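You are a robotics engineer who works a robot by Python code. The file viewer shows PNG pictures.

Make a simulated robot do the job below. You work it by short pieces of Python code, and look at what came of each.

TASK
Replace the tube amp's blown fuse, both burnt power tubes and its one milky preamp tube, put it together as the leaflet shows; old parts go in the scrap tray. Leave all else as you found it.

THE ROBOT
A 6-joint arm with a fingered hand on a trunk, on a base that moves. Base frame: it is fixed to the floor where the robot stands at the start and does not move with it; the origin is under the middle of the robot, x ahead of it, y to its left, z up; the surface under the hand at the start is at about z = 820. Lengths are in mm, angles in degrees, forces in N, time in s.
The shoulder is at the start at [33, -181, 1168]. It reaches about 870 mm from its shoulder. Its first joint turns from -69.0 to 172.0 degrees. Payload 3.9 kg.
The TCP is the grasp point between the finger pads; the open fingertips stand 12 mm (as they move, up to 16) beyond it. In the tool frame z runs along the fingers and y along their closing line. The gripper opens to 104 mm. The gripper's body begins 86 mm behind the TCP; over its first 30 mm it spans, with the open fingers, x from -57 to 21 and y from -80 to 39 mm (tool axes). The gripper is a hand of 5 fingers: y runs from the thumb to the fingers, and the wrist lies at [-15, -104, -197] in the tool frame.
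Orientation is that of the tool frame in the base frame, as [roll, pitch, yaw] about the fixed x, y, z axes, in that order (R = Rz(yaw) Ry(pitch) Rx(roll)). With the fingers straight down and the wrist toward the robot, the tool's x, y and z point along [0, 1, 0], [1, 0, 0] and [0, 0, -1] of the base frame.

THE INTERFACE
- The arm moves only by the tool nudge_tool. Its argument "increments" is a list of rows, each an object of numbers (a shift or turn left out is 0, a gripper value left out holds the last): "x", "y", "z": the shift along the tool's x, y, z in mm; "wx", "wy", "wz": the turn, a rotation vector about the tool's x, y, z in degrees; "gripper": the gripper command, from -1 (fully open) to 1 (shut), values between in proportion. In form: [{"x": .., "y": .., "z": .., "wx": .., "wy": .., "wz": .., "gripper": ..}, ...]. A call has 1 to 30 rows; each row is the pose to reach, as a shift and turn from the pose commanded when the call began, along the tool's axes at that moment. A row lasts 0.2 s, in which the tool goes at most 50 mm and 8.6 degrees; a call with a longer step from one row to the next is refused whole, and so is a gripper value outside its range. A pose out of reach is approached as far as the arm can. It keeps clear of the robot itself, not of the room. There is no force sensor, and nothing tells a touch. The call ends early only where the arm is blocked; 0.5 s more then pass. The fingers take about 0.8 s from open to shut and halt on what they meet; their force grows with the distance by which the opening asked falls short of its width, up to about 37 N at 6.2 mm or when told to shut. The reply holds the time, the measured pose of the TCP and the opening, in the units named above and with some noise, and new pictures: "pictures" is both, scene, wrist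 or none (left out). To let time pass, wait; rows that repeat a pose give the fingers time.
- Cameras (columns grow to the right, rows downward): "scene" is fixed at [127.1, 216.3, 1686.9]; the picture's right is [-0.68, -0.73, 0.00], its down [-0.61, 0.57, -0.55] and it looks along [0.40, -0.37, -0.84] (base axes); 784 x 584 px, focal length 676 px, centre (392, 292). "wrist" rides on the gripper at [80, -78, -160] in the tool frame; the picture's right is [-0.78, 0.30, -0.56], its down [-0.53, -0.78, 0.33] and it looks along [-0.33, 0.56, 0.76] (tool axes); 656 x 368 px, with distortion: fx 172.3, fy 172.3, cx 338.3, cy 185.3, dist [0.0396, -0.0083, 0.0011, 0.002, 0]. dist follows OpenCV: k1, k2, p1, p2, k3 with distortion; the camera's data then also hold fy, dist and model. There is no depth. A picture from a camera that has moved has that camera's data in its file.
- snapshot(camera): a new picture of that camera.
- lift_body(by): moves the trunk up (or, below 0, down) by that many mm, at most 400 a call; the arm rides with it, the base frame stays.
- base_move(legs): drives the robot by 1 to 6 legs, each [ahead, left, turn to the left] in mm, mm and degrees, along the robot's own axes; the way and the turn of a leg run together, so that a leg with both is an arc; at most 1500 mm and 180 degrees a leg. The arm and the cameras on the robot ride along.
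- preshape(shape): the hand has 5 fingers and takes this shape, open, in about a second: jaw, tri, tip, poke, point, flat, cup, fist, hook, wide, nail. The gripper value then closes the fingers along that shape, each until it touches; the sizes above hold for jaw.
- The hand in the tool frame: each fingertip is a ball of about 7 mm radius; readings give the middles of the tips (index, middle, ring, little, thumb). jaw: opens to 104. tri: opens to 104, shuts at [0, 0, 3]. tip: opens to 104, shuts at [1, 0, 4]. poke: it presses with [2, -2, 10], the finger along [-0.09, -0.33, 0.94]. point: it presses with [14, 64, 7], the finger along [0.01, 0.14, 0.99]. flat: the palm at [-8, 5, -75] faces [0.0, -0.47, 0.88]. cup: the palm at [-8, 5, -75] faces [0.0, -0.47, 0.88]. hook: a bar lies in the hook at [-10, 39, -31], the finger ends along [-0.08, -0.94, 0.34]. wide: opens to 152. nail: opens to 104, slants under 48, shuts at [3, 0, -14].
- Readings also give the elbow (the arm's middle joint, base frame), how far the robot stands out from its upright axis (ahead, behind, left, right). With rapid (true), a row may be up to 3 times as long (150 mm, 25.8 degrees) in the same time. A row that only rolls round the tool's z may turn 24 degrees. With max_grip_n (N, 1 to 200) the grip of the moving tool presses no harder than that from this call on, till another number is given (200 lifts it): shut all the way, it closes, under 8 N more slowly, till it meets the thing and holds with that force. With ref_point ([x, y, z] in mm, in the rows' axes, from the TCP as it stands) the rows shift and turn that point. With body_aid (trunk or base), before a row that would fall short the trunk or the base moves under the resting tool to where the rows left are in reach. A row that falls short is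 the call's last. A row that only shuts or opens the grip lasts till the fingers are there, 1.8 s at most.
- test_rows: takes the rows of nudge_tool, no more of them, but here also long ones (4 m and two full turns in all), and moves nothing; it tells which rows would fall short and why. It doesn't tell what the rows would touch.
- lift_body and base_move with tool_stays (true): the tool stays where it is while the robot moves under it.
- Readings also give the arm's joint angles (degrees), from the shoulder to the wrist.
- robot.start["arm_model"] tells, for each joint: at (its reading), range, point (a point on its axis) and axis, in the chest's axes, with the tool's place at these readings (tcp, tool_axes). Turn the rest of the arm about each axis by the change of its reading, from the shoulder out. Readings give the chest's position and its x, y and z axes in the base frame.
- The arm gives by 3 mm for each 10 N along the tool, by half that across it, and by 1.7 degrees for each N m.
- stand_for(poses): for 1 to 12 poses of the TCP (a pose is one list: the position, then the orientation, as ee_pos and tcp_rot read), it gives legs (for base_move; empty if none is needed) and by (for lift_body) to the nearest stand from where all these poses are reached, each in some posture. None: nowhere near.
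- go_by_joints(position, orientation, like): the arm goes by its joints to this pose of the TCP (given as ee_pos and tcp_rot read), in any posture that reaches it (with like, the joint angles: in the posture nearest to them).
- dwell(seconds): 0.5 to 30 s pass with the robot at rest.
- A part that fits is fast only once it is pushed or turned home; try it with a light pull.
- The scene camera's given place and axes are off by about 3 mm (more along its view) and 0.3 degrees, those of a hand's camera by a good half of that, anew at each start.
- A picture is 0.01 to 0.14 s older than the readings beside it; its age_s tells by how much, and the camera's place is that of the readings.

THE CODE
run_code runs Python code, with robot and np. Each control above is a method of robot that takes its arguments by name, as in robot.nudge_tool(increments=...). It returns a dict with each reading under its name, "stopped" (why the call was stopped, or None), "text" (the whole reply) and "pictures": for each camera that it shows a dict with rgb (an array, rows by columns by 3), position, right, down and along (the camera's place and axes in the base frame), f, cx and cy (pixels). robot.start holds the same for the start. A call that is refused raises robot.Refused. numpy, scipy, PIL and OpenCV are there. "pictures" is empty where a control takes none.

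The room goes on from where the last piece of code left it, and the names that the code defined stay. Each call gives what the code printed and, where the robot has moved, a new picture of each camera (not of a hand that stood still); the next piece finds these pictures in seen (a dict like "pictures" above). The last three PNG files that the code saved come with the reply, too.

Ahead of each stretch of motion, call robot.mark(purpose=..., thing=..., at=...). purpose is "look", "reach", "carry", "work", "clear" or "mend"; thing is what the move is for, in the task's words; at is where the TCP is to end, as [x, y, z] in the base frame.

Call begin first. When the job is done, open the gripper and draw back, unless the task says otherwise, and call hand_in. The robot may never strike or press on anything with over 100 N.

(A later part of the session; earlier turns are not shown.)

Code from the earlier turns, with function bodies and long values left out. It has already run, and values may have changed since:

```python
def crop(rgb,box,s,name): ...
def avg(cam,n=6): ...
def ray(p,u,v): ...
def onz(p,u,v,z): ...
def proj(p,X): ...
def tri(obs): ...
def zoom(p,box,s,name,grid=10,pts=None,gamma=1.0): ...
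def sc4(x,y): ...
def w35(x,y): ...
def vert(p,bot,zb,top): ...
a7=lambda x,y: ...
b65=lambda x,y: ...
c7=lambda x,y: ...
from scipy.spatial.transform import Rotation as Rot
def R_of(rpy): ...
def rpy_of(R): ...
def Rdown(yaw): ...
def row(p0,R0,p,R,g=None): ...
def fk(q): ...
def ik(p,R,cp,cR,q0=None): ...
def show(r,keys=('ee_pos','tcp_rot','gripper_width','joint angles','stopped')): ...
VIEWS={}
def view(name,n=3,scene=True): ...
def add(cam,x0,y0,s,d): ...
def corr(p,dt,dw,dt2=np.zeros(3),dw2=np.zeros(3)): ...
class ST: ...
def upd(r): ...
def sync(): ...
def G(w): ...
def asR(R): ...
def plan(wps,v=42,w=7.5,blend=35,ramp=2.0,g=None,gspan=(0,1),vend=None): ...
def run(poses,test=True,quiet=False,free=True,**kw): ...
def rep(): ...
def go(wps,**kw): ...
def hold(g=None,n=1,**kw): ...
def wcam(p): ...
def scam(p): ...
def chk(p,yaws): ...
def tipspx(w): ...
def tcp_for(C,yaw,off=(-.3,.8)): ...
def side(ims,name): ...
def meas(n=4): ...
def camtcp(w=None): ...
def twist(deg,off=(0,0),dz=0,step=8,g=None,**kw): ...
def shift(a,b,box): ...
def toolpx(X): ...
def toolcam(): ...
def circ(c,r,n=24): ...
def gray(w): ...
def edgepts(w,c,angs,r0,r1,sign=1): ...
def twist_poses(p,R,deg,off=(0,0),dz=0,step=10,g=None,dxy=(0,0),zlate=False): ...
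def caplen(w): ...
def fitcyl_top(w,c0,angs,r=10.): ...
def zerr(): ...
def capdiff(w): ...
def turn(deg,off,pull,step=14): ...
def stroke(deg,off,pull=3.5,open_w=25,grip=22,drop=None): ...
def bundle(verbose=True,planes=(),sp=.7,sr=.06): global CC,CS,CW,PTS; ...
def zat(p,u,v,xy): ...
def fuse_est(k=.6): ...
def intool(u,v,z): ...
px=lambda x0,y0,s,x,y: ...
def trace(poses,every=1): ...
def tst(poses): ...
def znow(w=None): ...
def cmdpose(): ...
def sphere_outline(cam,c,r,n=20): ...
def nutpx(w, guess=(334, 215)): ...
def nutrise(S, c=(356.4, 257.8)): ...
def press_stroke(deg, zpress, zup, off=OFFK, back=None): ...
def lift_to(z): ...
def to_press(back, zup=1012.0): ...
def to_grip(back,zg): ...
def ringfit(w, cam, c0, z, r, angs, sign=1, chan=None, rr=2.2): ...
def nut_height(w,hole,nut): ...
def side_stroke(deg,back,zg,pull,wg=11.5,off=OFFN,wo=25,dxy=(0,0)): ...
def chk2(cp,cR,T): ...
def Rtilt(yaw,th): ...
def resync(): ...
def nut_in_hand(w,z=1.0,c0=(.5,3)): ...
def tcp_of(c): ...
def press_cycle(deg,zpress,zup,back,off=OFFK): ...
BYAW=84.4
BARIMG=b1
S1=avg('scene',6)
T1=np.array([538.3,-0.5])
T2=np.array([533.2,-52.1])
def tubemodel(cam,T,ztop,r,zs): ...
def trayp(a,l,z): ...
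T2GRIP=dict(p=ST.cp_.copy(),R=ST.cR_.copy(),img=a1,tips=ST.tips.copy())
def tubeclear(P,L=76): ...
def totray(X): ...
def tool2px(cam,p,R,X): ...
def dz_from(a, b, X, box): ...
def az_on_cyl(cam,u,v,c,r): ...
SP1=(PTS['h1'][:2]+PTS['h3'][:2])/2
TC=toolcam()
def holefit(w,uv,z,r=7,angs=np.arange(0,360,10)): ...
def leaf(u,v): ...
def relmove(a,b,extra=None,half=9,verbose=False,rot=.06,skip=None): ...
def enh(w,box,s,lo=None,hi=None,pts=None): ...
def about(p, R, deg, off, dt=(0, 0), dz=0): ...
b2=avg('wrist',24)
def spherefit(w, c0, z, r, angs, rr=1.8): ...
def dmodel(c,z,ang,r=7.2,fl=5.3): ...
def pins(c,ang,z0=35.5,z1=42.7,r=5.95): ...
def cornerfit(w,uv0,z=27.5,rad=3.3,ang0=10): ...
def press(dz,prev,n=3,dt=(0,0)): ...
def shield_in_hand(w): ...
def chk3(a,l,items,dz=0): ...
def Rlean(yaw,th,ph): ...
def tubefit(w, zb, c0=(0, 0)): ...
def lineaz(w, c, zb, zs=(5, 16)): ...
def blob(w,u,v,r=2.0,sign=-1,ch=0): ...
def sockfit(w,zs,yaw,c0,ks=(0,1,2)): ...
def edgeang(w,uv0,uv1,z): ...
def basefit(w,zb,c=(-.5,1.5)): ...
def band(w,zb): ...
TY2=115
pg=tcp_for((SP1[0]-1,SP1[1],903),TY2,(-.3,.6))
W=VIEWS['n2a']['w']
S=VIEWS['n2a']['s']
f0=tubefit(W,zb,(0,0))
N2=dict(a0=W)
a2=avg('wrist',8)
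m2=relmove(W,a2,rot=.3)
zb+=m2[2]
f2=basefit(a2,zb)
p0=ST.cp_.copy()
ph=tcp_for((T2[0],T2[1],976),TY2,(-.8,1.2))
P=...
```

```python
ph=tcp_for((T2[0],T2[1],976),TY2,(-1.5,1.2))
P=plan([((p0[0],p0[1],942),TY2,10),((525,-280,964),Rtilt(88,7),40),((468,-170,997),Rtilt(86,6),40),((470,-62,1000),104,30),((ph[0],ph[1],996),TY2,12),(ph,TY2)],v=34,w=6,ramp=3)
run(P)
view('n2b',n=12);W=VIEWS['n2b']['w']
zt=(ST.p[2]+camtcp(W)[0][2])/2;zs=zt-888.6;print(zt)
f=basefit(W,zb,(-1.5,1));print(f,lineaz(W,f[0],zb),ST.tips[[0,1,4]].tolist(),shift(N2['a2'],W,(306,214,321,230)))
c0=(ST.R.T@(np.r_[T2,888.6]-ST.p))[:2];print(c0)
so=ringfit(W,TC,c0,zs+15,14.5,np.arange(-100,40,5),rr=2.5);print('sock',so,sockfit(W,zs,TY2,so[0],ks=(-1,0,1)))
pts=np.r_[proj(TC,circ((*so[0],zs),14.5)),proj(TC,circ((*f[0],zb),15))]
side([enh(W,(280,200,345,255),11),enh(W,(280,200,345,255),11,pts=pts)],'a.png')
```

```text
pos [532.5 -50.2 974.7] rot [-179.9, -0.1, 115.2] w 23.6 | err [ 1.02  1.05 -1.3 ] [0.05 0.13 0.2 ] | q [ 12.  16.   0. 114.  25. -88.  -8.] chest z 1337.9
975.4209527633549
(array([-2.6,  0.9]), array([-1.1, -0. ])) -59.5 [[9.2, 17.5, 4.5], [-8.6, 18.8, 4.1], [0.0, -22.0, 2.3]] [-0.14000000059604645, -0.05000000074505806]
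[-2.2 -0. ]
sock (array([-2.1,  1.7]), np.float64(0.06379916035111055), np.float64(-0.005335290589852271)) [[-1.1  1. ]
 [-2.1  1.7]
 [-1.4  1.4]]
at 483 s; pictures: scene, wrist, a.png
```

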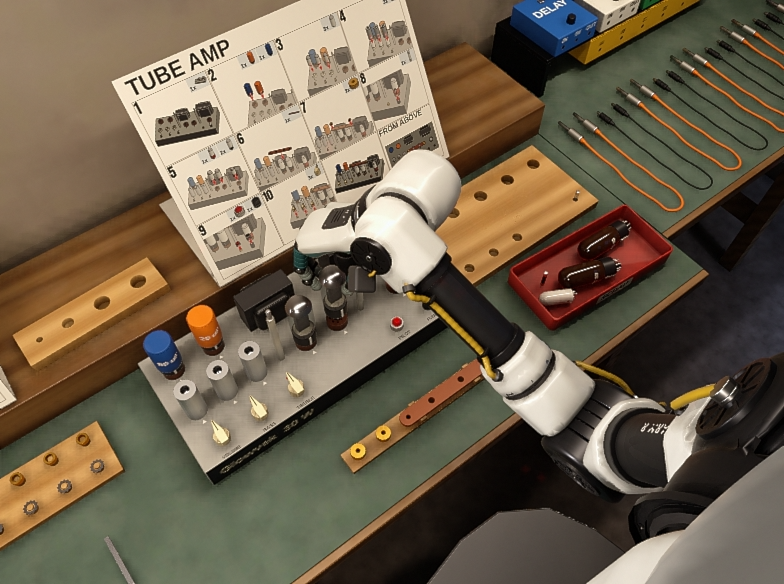

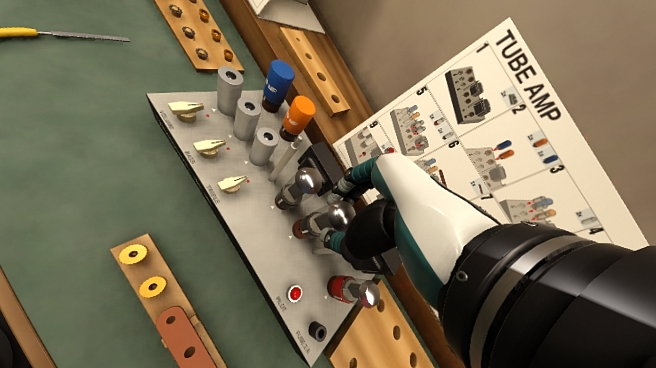

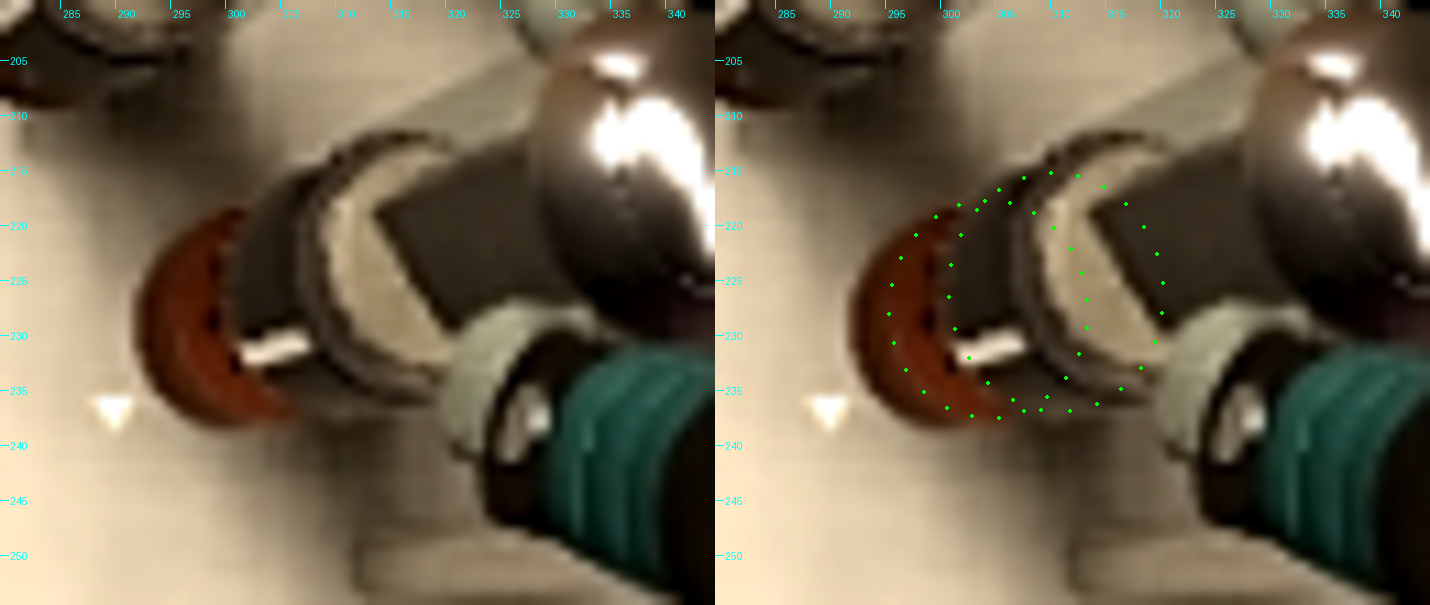

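```python
robot.mark(purpose='work',thing='new power tube (right socket)',at=[532,-51,953])
pi=ST.cp_+ST.cR_@np.array([0,.6,0])
go([((pi[0],pi[1],974),TY2,1),((pi[0],pi[1],963),TY2)],v=3.5)
e0=avg('wrist',10);m=relmove(W,e0,verbose=True,rot=.3);tot=m[2];print(m,ST.cR_.T@m[:3],basefit(e0,zb),ringfit(e0,TC,(-2,1),zs+tot+15,14.5,np.arange(-100,40,5),rr=2.5)[0])
e1=e0
if tot<-9.5:
    e1,m=press(-6,e0,n=3);tot+=m[2];print(tot,ST.cR_.T@m[:3],basefit(e1,zb),ringfit(e1,TC,(-2,1),zs+tot+15,14.5,np.arange(-100,40,5),rr=2.5)[0])
side([enh(x,(280,200,345,255),11) for x in (e0,e1)],'a.png')
```

```text
pos [532.  -50.4 963.9] rot [-180.0, -0.1, 115.2] w 23.7 | err [-0.02  0.59  0.9 ] [0.09 0.04 0.2 ] | q [ 11.  16.   0. 113.  25. -86.  -9.] chest z 1337.9
35 pts rms 0.2256173158155292
[  0.4   0.1 -11.3   0.1  -0.2   0. ] [-0.1  0.4 11.3] (array([-1.8,  2.5]), array([-1.4,  0.2])) [-2.  1.]
pos [532.6 -49.9 960.1] rot [-180.0, -0.1, 115.2] w 24.0 | err [0.58 1.09 3.1 ] [0.09 0.04 0.2 ] | q [ 10.  16.   0. 112.  25. -85. -10.] chest z 1338.0
moved [ 0.5 -0.5 -4.6  0.   0.   0. ] cam [533.3 -49.8 959.5] cmd [532. -51. 957.] [[8.5, 17.6, 3.2], [-8.6, 18.8, 4.1], [0.0, -22.0, 2.3]]
-15.919999999999998 [-0.7  0.2  4.6] (array([-1.5,  1.9]), array([-1.2,  0.3])) [-1.4  0.7]
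at 486 s; pictures: scene, wrist, a.png
```

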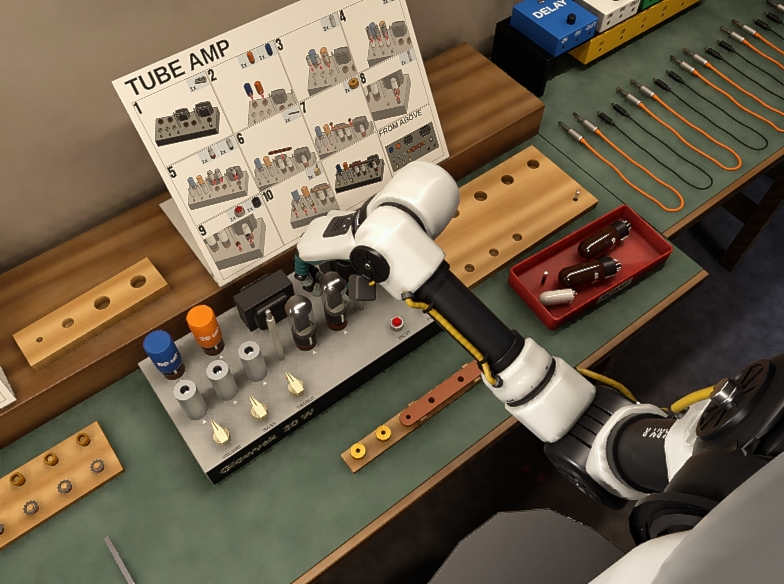

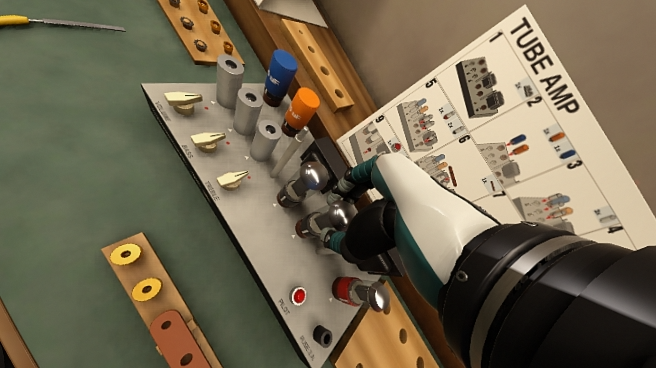

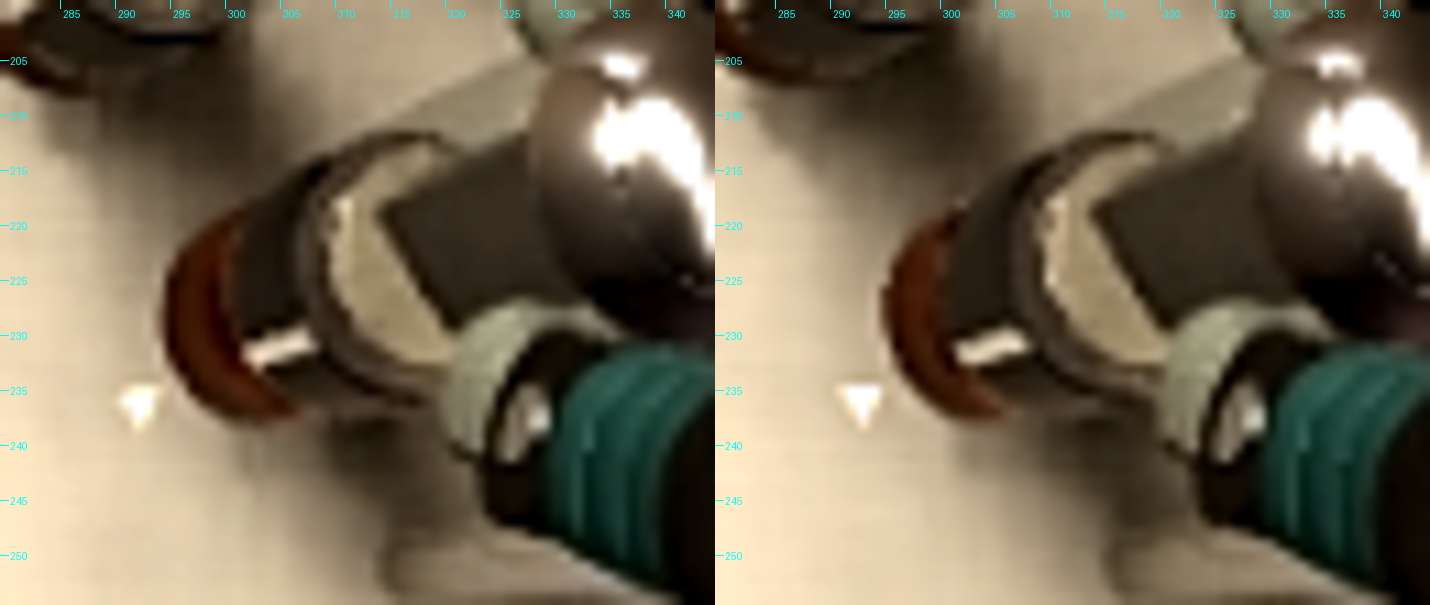

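```python
e2,m=press(-12,e1,n=5,dt=(1.4,-.5));tot+=m[2];print(tot,ST.cR_.T@m[:3],basefit(e2,zb),ringfit(e2,TC,(-2,1),zs+tot+15,14.5,np.arange(-100,40,5),rr=2.5)[0])
S=avg('scene',8)
side([enh(x,(285,205,330,245),12) for x in (e1,e2,T2GRIP['img'])],'a.png')
side([zoom(x,(315,295,360,340),14,None,gamma=.8) for x in (S,S1)],'b.png')
```

```text
pos [532.1 -48.6 956.1] rot [179.3, 0.1, 115.2] w 25.2 | err [ 1.12  1.34 11.1 ] [ 0.21 -0.68  0.2 ] | q [ 10.  15.   0. 112.  24. -84. -10.] chest z 1338.3
moved [-0.8  1.6 -3.8  0.  -0.5 -0. ] cam [532.2 -48.4 956.2] cmd [531.  -49.9 945. ] [[8.5, 17.6, 3.2], [-9.0, 18.9, 3.4], [0.0, -22.0, 2.3]]
-19.68 [ 1.8 -0.1  3.8] (array([-2. ,  2.6]), array([-2.1, -0.1])) [-3.   0.3]
at 487 s; pictures: scene, wrist, a.png, b.png
```

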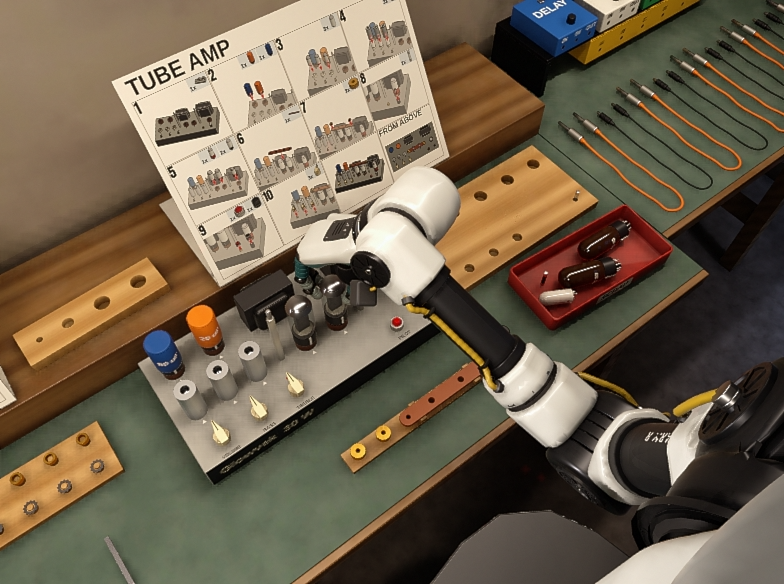

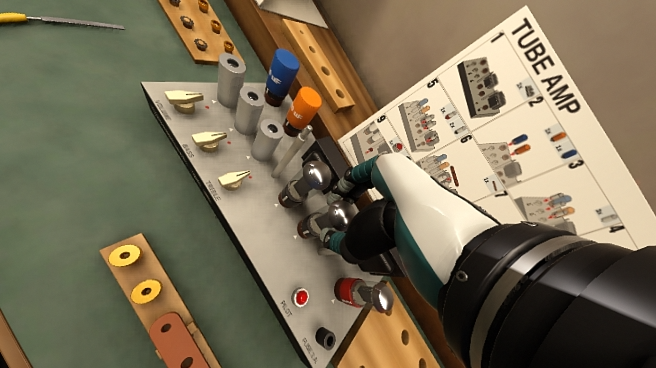

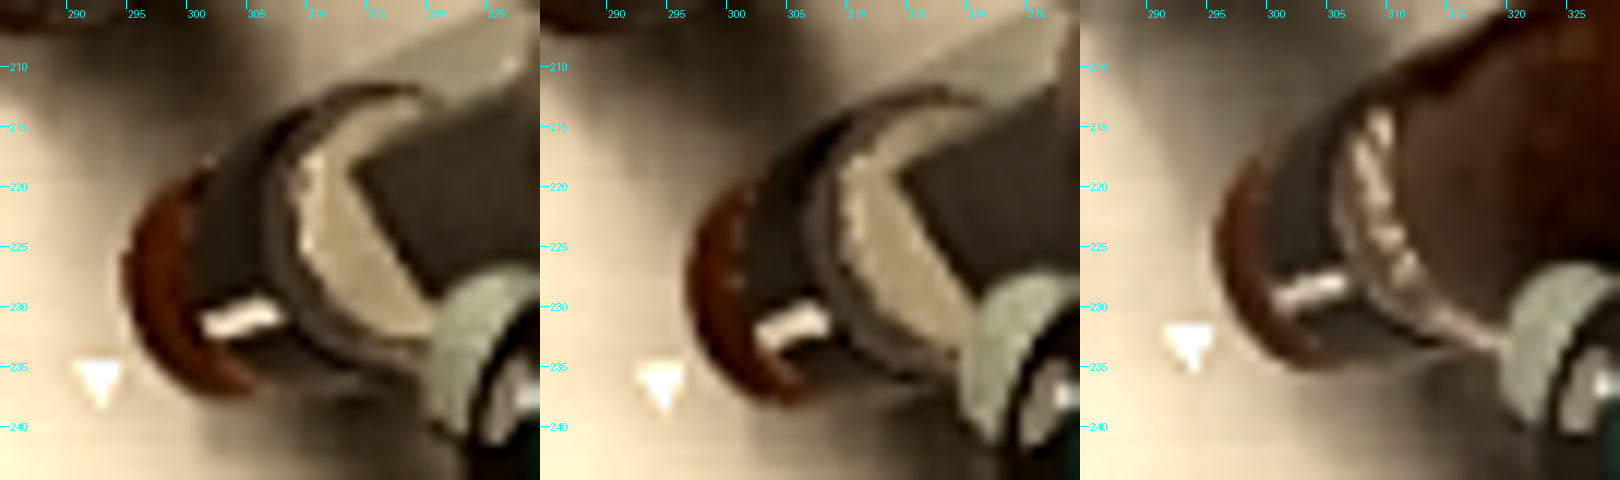

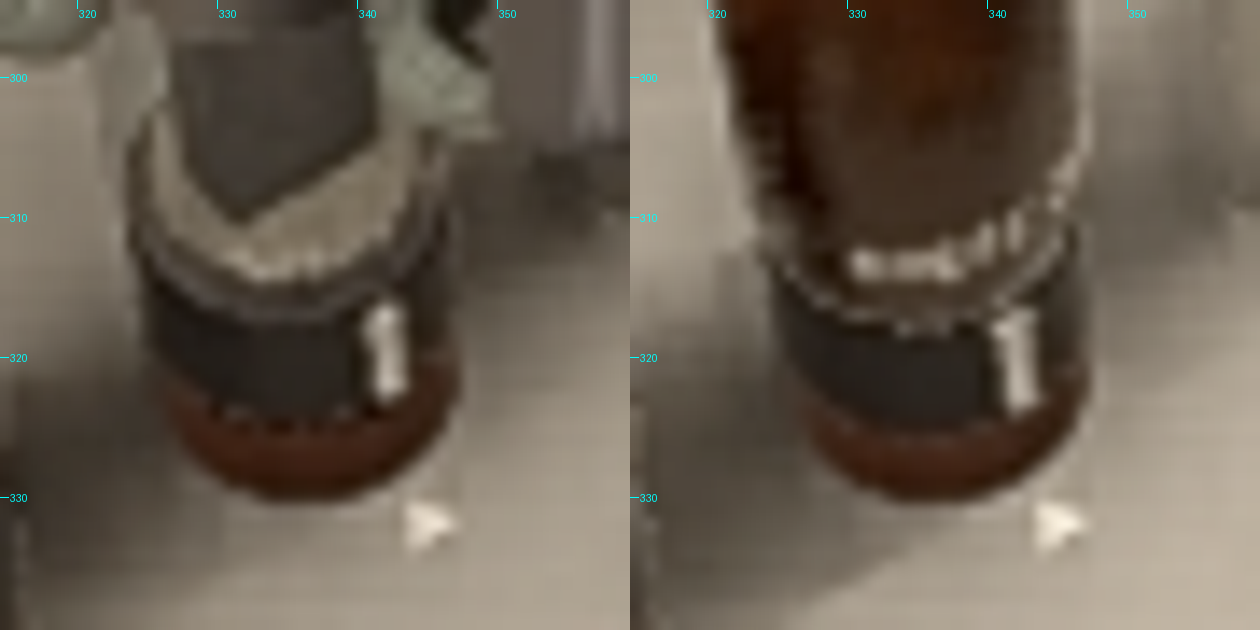

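```python
p1=ST.cp_.copy();R=ST.cR_.copy()
R2=R@Rot.from_euler('x',.7,degrees=True).as_matrix()
run([(p1+R@np.array([-.8,0,0]),R2,None),(p1+R@np.array([-1.6,-.2,0])+[0,0,-1],R2,None)])
e3=avg('wrist',10);m=relmove(e2,e3,rot=.3);tot+=m[2];print(m,tot,camtcp(e3)[0],basefit(e3,zb),ringfit(e3,TC,(-2,1),zs+tot+15,14.5,np.arange(-100,40,5),rr=2.5)[0])
S=avg('scene',8)
side([enh(x,(285,205,330,245),12) for x in (e2,e3,T2GRIP['img'])],'a.png')
side([zoom(x,(315,295,360,340),14,None,gamma=.8) for x in (S,S1)],'b.png')
```

```text
pos [532.2 -50.2 952.9] rot [-179.8, 0.2, 115.2] w 25.2 | err [0.73 1.27 8.9 ] [ 0.03 -0.54  0.2 ] | q [ 10.  15.   0. 111.  24. -84. -10.] chest z 1337.7
[ 0.6 -1.4 -3.4 -0.2  0.7 -0. ] -23.1 [532.7 -49.  952.8] (array([-1.6,  2.6]), array([-1.3,  0.4])) [-1.8  1.3]
at 488 s; pictures: scene, wrist, a.png, b.png
```

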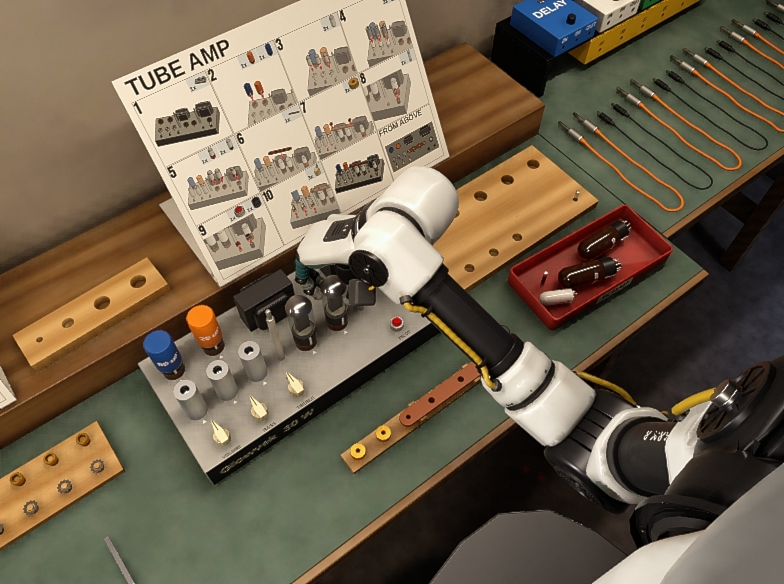

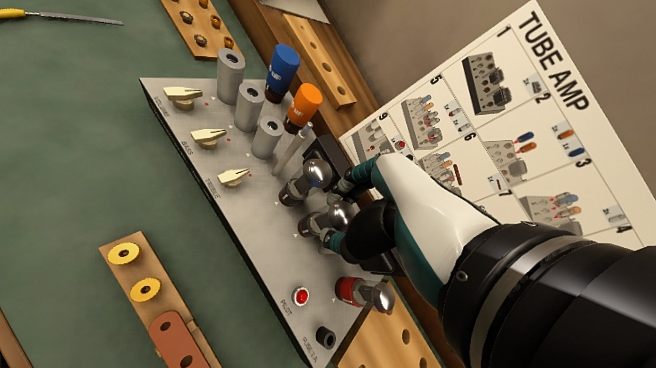

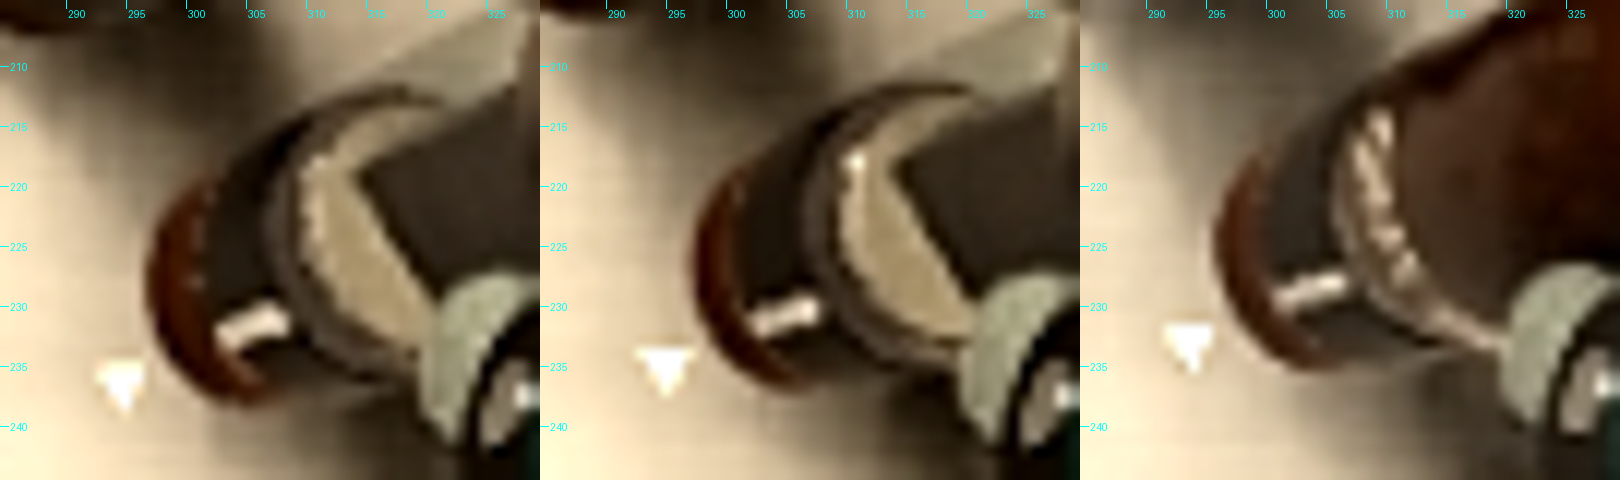

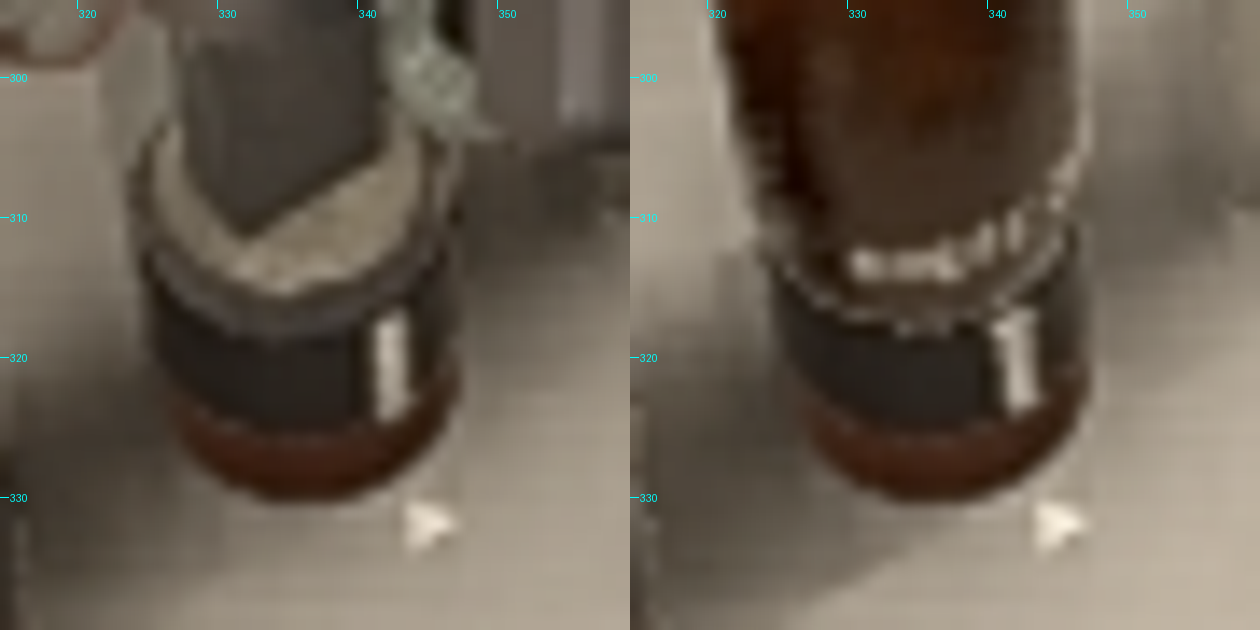

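```python
e4,m=press(-1.8,e3,n=2);tot+=m[2]
if m[2]>-.6:
    p1=ST.cp_.copy()
    run([(p1+[0,0,6],ST.cR_,None),(p1+[0,0,11],Rdown(TY2),None),(p1+[0,.3,14.6],Rdown(TY2),None)])
    e5=avg('wrist',10);m=relmove(e4,e5,rot=.3);print(m)
    if m[2]<2.2:
        robot.mark(purpose='clear',thing='new power tube (right socket)',at=ST.cp_.round(1).tolist())
        hold(G(46))
        e6=avg('wrist',10);print('spring',relmove(e5,e6,rot=.3))
        side([enh(x,(285,195,360,250),9) for x in (e5,e6)],'a.png')
S=avg('scene',8)
side([zoom(x,(315,295,360,340),14,None,gamma=.8) for x in (S,S1)],'b.png')
```

```text
pos [532.4 -50.3 952.7] rot [-180.0, 0.2, 115.2] w 25.2 | err [ 0.93  1.17 10.5 ] [ 0.12 -0.72  0.2 ] | q [ 10.  15.   0. 111.  24. -84. -10.] chest z 1337.7
moved [ 0.2 -0.1 -0.3  0.1 -0.1 -0. ] cam [531.8 -50.9 952.4] cmd [531.5 -51.5 942.2] [[8.5, 17.6, 3.2], [-9.0, 18.9, 3.4], [0.0, -22.0, 2.3]]
pos [532.1 -50.9 954.1] rot [-179.5, -0.2, 115.2] w 24.6 | err [ 0.63  0.27 -2.7 ] [-0.03  0.54  0.2 ] | q [ 10.  16.   0. 112.  25. -85. -10.] chest z 1336.5
[-0.3 -0.7  1.6  0.1  0.5  0. ]
pos [532.1 -50.8 957.4] rot [-179.7, 0.0, 115.2] w 47.0 | err [0.63 0.37 0.6 ] [-0.13  0.27  0.2 ] | q [ 10.  16.   0. 112.  25. -85. -10.] chest z 1338.2
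spring [-0.6 -0.2  3.9 -0.1 -0.3 -0. ]
at 490 s; pictures: scene, wrist, a.png, b.png
```

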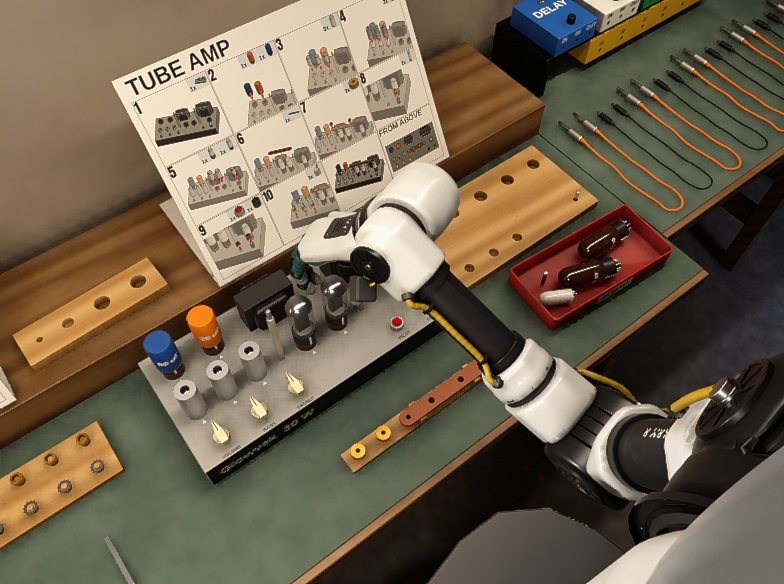

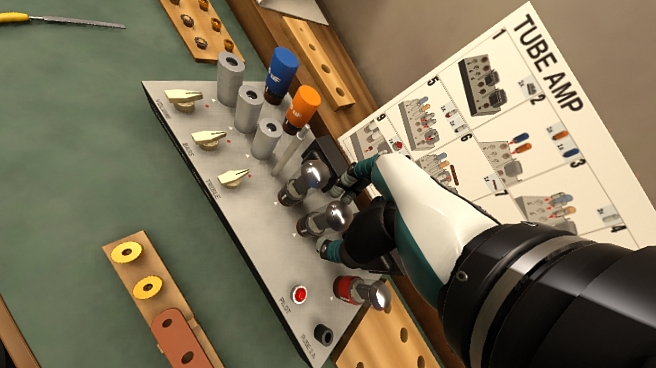

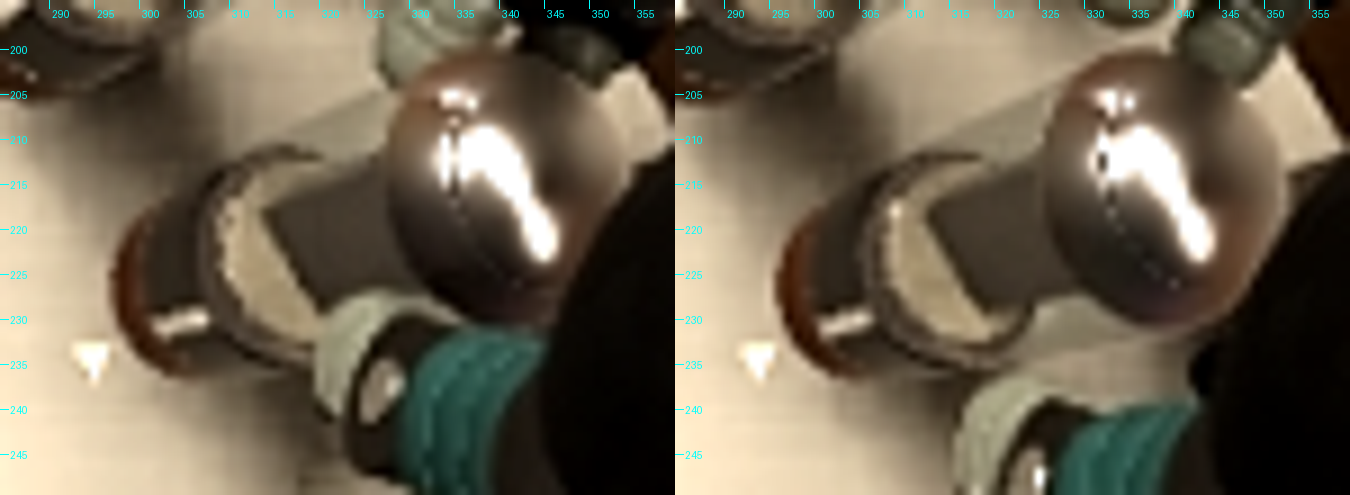

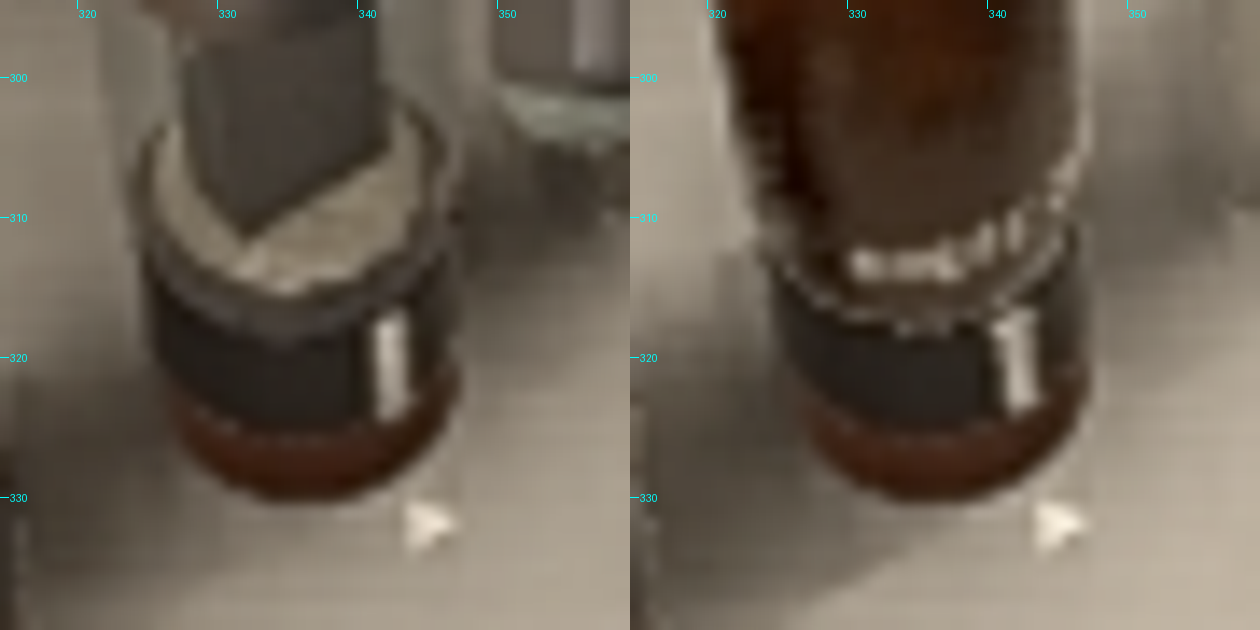

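```python
robot.mark(purpose='reach',thing='clamp bar',at=[368,-104.5,839])
p0=ST.cp_.copy()
P=plan([((p0[0],p0[1],1010),TY2-2,16),((470,-85,1010),98,35),((420,-170,935),86,40),((398,-200,895),BYAW)],v=40,w=7,g=G(36),gspan=(.4,.8))
print(tst(P));trace(P)
run(P)
r=robot.base_move(legs=[[-18,100,0]]);upd(r);print(r['text'])
print(resync())
view('bar3',n=6);W=VIEWS['bar3']['w'];print(camtcp(W)[0])
zoom(W,(200,130,400,290),5,'a.png',gamma=.8)
zoom(VIEWS['bar3']['s'],(275,265,360,360),9,'b.png',gamma=.8)
```

```text
['every row is in reach']
[531. -51. 967.] [ 10.  16. 113.  25. -85.  -8.] e0 elbow[ 158. -109. 1033.]
[531. -51. 996.] [ 13.  17. 116.  25. -90.  -6.] e0 elbow[ 170. -111. 1037.]
[ 510.  -63. 1010.] [  9.  20. 122.  24. -92.   2.] e0 elbow[ 153. -128. 1037.]
[ 483.  -80. 1008.] [  3.  24. 128.  22. -90.  11.] e0 elbow[ 122. -152. 1038.]
[ 459. -104.  993.] [ -6.  31. 130.  21. -84.  21.] e0 elbow[  83. -194. 1053.]
[ 444. -129.  971.] [-14.  38. 130.  21. -75.  30.] e0 elbow[  53. -235. 1081.]
[ 429. -155.  948.] [-22.  46. 128.  19. -66.  39.] e0 elbow[  30. -269. 1114.]
[ 414. -178.  923.] [-30.  51. 125.  16. -57.  47.] e0 elbow[  15. -290. 1143.]
[ 402. -194.  902.] [-34.  52. 122.  14. -51.  51.] e0 elbow[   5. -297. 1155.]
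[ 398. -200.  895.] [-35.  52. 121.  13. -49.  51.] e0 elbow[   2. -298. 1158.]
pos [ 398.2 -200.1  897.1] rot [-180.0, -0.2, 84.6] w 35.6 | err [ 0.2 -0.1  2.1] [ 0.2  -0.02  0.2 ] | q [-36.  54.   0. 122.  13. -49.  53.] chest z 1338.4
clock: 495.0
ee_pos: [366.8, -100.3, 897.3]
tcp_rot: [179.9, -0.1, 84.5]
gripper_width: 35.6
shape: tri
fingertips: [[9.4, 24.2, 4.0], [-8.8, 24.9, 3.8], [-24.7, -7.0, -55.9], [-35.5, -8.1, -62.1], [0.1, -27.0, 3.2]]
joint angles: [-35.4, 53.0, 0.0, 121.9, 12.7, -49.8, 52.3]
elbow: [-28.6, -202.9, 1159.3]
trunk travel left (down, up): [-441.0, 16.0]
robot x, y, heading: [-1.3, 249.5, 6.9]
stands out: [383.0, 287.0, 284.0, 528.0]
chest position: [-33.0, 243.8, 1337.0]
chest axes: [[0.9922, 0.1243, -0.0001], [-0.1243, 0.9922, 0.002], [0.0004, -0.002, 1.0]]
(array([ 367.3, -102.3,  896.9]), array([180. ,  -0.2,  84.4]), np.float64(1.1737264210925105))
[ 366.3 -100.6  898.3]
at 495 s; pictures: scene, wrist, a.png, b.png
```

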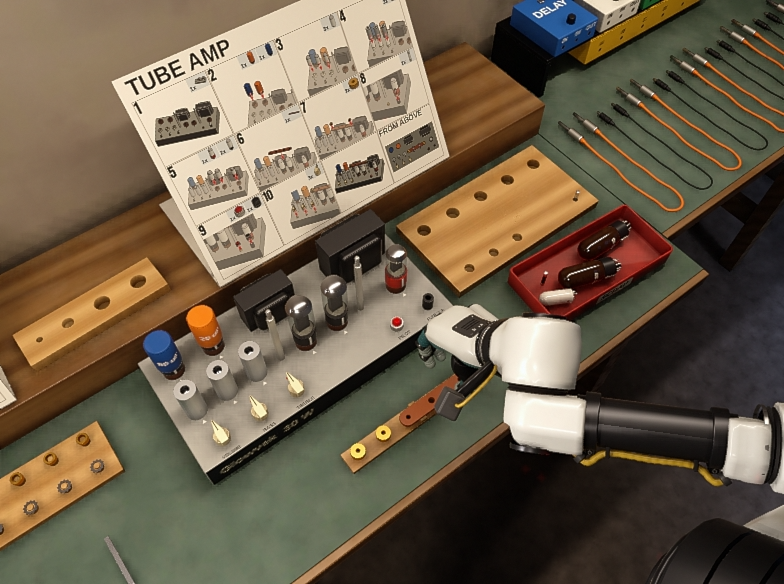

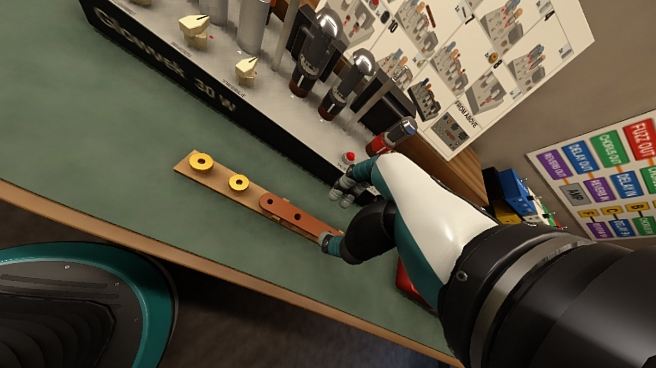

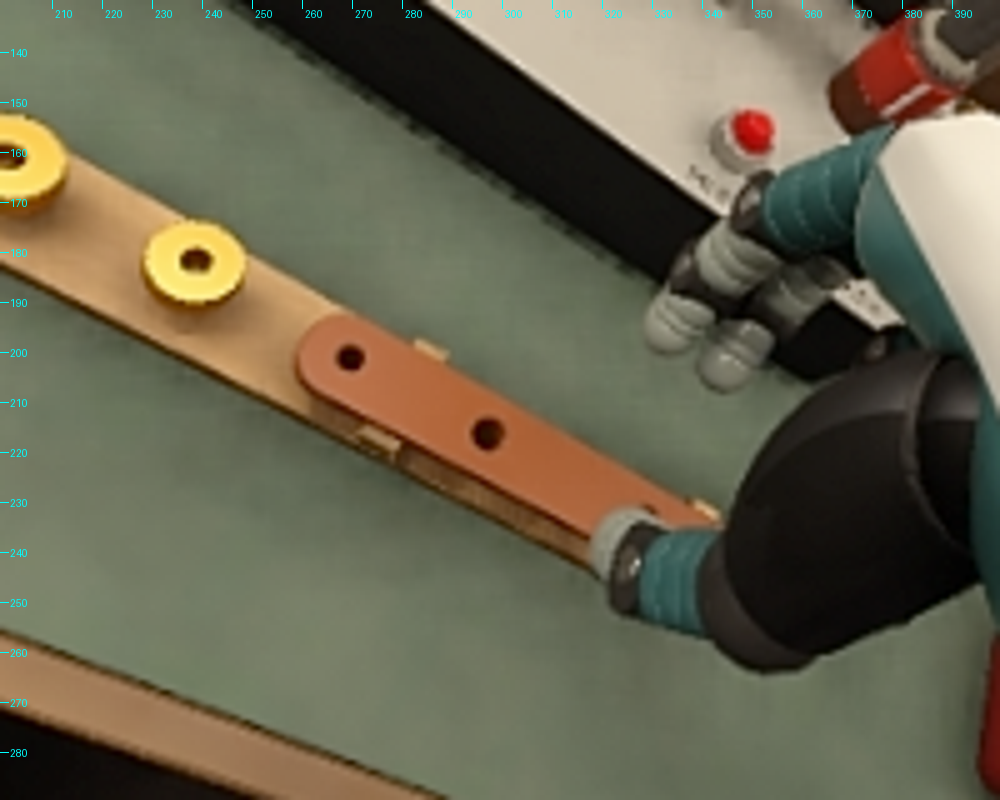

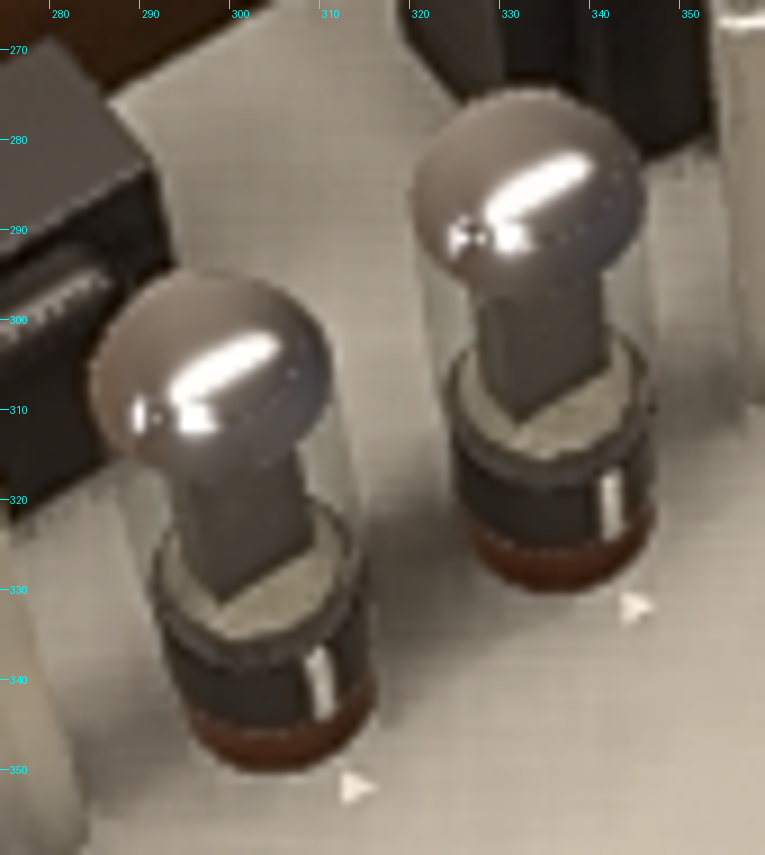

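```python
go([((368,-104.5,868),BYAW,10),((368,-104.5,839.0),BYAW)],v=16)
W=avg('wrist',8)
def barpose(w,zt,uv1=(281,184),uv2=(314.7,204.3)):
    h1=ringfit(w,TC,intool(*uv1,zt)[:2],zt,3.5,np.arange(0,360,12),rr=1.5,chan=(1,0,0),sign=1)
    h2=ringfit(w,TC,intool(*uv2,zt)[:2],zt,4.5,np.arange(0,360,12),rr=1.5,chan=(1,0,0),sign=1)
    d=h1[0]-h2[0];ang=np.degrees(np.arctan2(d[1],d[0]));u=d/np.linalg.norm(d)
    return dict(end=h1[0].round(2).tolist(),mid=h2[0].round(2).tolist(),L=round(float(np.linalg.norm(d)),2),ang=round(float(ang),2),centre=(h2[0]-26*u).round(2).tolist(),res=(round(h1[1],2),round(h2[1],2),round(h1[2],2),round(h2[2],2)))
print('left',barpose(VIEWS['bar2']['w'],0.5));print('now',barpose(W,0.5));print(relmove(VIEWS['bar2']['w'],W,verbose=True,rot=.3))
print('lifted off amp',barpose(b2 if False else BARIMG,-1,(282.2,181.8),(315,203)))
side([zoom(x,(250,160,380,260),5,None,gamma=.8) for x in (VIEWS['bar2']['w'],W)],'a.png')
```

```text
pos [ 367.  -104.8  840.5] rot [-180.0, -0.2, 84.5] w 35.6 | err [-1.  -0.3  1.5] [ 0.2  -0.02  0.1 ] | q [-29.  38.   0. 112.  12. -48.  36.] chest z 1337.8
left {'end': [66.63, 0.17], 'mid': [25.95, 0.35], 'L': 40.68, 'ang': -0.25, 'centre': [-0.05, 0.47], 'res': (np.float64(0.16), np.float64(0.1), np.float64(-0.16), np.float64(-0.1))}
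now {'end': [66.41, 0.11], 'mid': [26.06, 0.3], 'L': 40.36, 'ang': -0.26, 'centre': [0.06, 0.42], 'res': (np.float64(0.2), np.float64(0.14), np.float64(-0.2), np.float64(-0.14))}
10 pts rms 0.11608567377726259
[-0.7  0.5  1.4  0.1 -0.   0. ]
lifted off amp {'end': [67.28, 1.01], 'mid': [26.97, 0.77], 'L': 40.31, 'ang': 0.34, 'centre': [0.97, 0.61], 'res': (np.float64(0.22), np.float64(0.21), np.float64(0.19), np.float64(-0.21))}
at 497 s; pictures: scene, wrist, a.png
```

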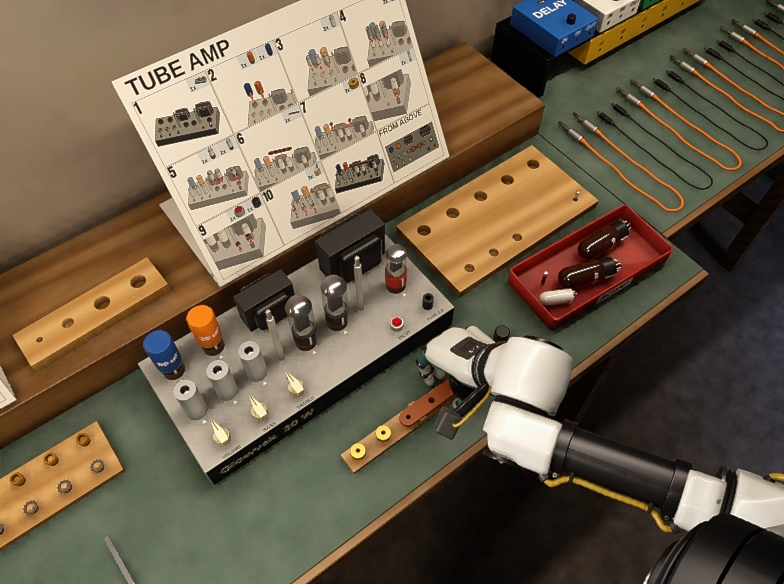

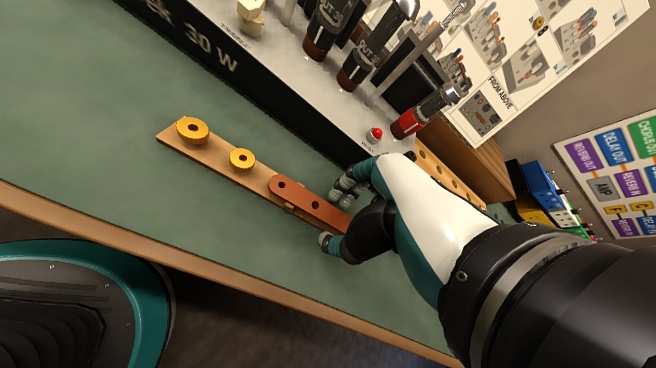

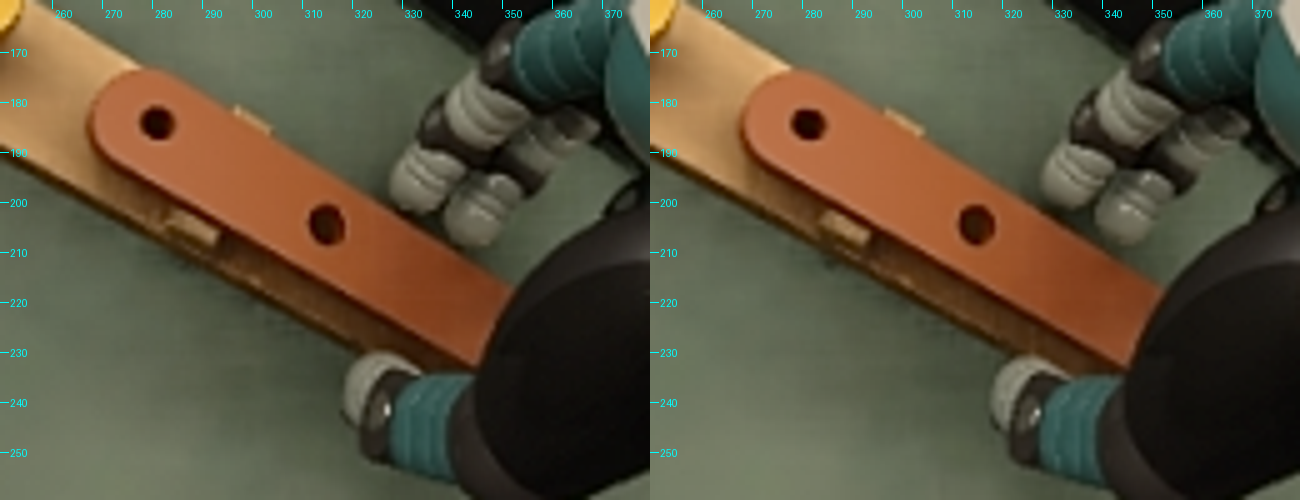

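```python
p1=ST.cp_+[0.4,0,-1.1]
run([(p1,ST.cR_,G(30)),(p1,ST.cR_,G(14))],test=False,max_grip_n=10)
g1=avg('wrist',6);print(relmove(W,g1,rot=.3),barpose(g1,.8),ST.tips[[0,1,4]].tolist())
robot.mark(purpose='carry',thing='clamp bar',at=[535.5,-25.9,983])
P=plan([((368.4,-104.5,880),BYAW,20),((388,-90,918),BYAW,40),((480,-42,1012),BYAW,40),((535.3,-26,1012),BYAW,8),((535.3,-26,1003),BYAW)],v=32,ramp=3)
print(tst(P))
run(P)
view('bar4',n=10);W=VIEWS['bar4']['w'];print(camtcp(W)[0],barpose(W,.8),ST.tips[[0,1,4]].tolist())
side([zoom(x,(250,160,380,260),6,None,gamma=.8) for x in (g1,W)],'a.png')
zoom(VIEWS['bar4']['s'],(240,280,310,345),12,'b.png',gamma=.8)
```

```text
pos [ 368.5 -103.9  838.5] rot [-180.0, -0.2, 84.5] w 17.8 | err [0.1 0.6 0.6] [ 0.2  -0.02  0.1 ] | q [-28.  38.   0. 112.  12. -48.  36.] chest z 1337.8
[ 1.1 -0.  -1.4  0.1  0.  -0.1] {'end': [66.68, 0.85], 'mid': [25.07, 2.54], 'L': 41.64, 'ang': -2.33, 'centre': [-0.9, 3.59], 'res': (np.float64(0.42), np.float64(0.17), np.float64(0.42), np.float64(-0.06))} [[8.1, 13.0, 2.7], [-8.8, 15.6, 3.7], [0.6, -14.8, 2.2]]
['every row is in reach']
pos [ 535.1  -25.5 1002.5] rot [-179.9, -0.2, 84.6] w 13.4 | err [-0.2  0.5 -0.5] [0.21 0.08 0.2 ] | q [ 16.  19.   0. 109.  10. -88.  17.] chest z 1337.4
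[ 534.1  -25.2 1002. ] {'end': [67.74, 1.85], 'mid': [26.68, 2.33], 'L': 41.06, 'ang': -0.68, 'centre': [0.68, 2.64], 'res': (np.float64(0.32), np.float64(0.32), np.float64(0.03), np.float64(0.29))} [[8.9, 13.6, 4.0], [-8.8, 14.1, 3.9], [-0.2, -15.0, 3.0]]
at 502 s; pictures: scene, wrist, a.png, b.png
```

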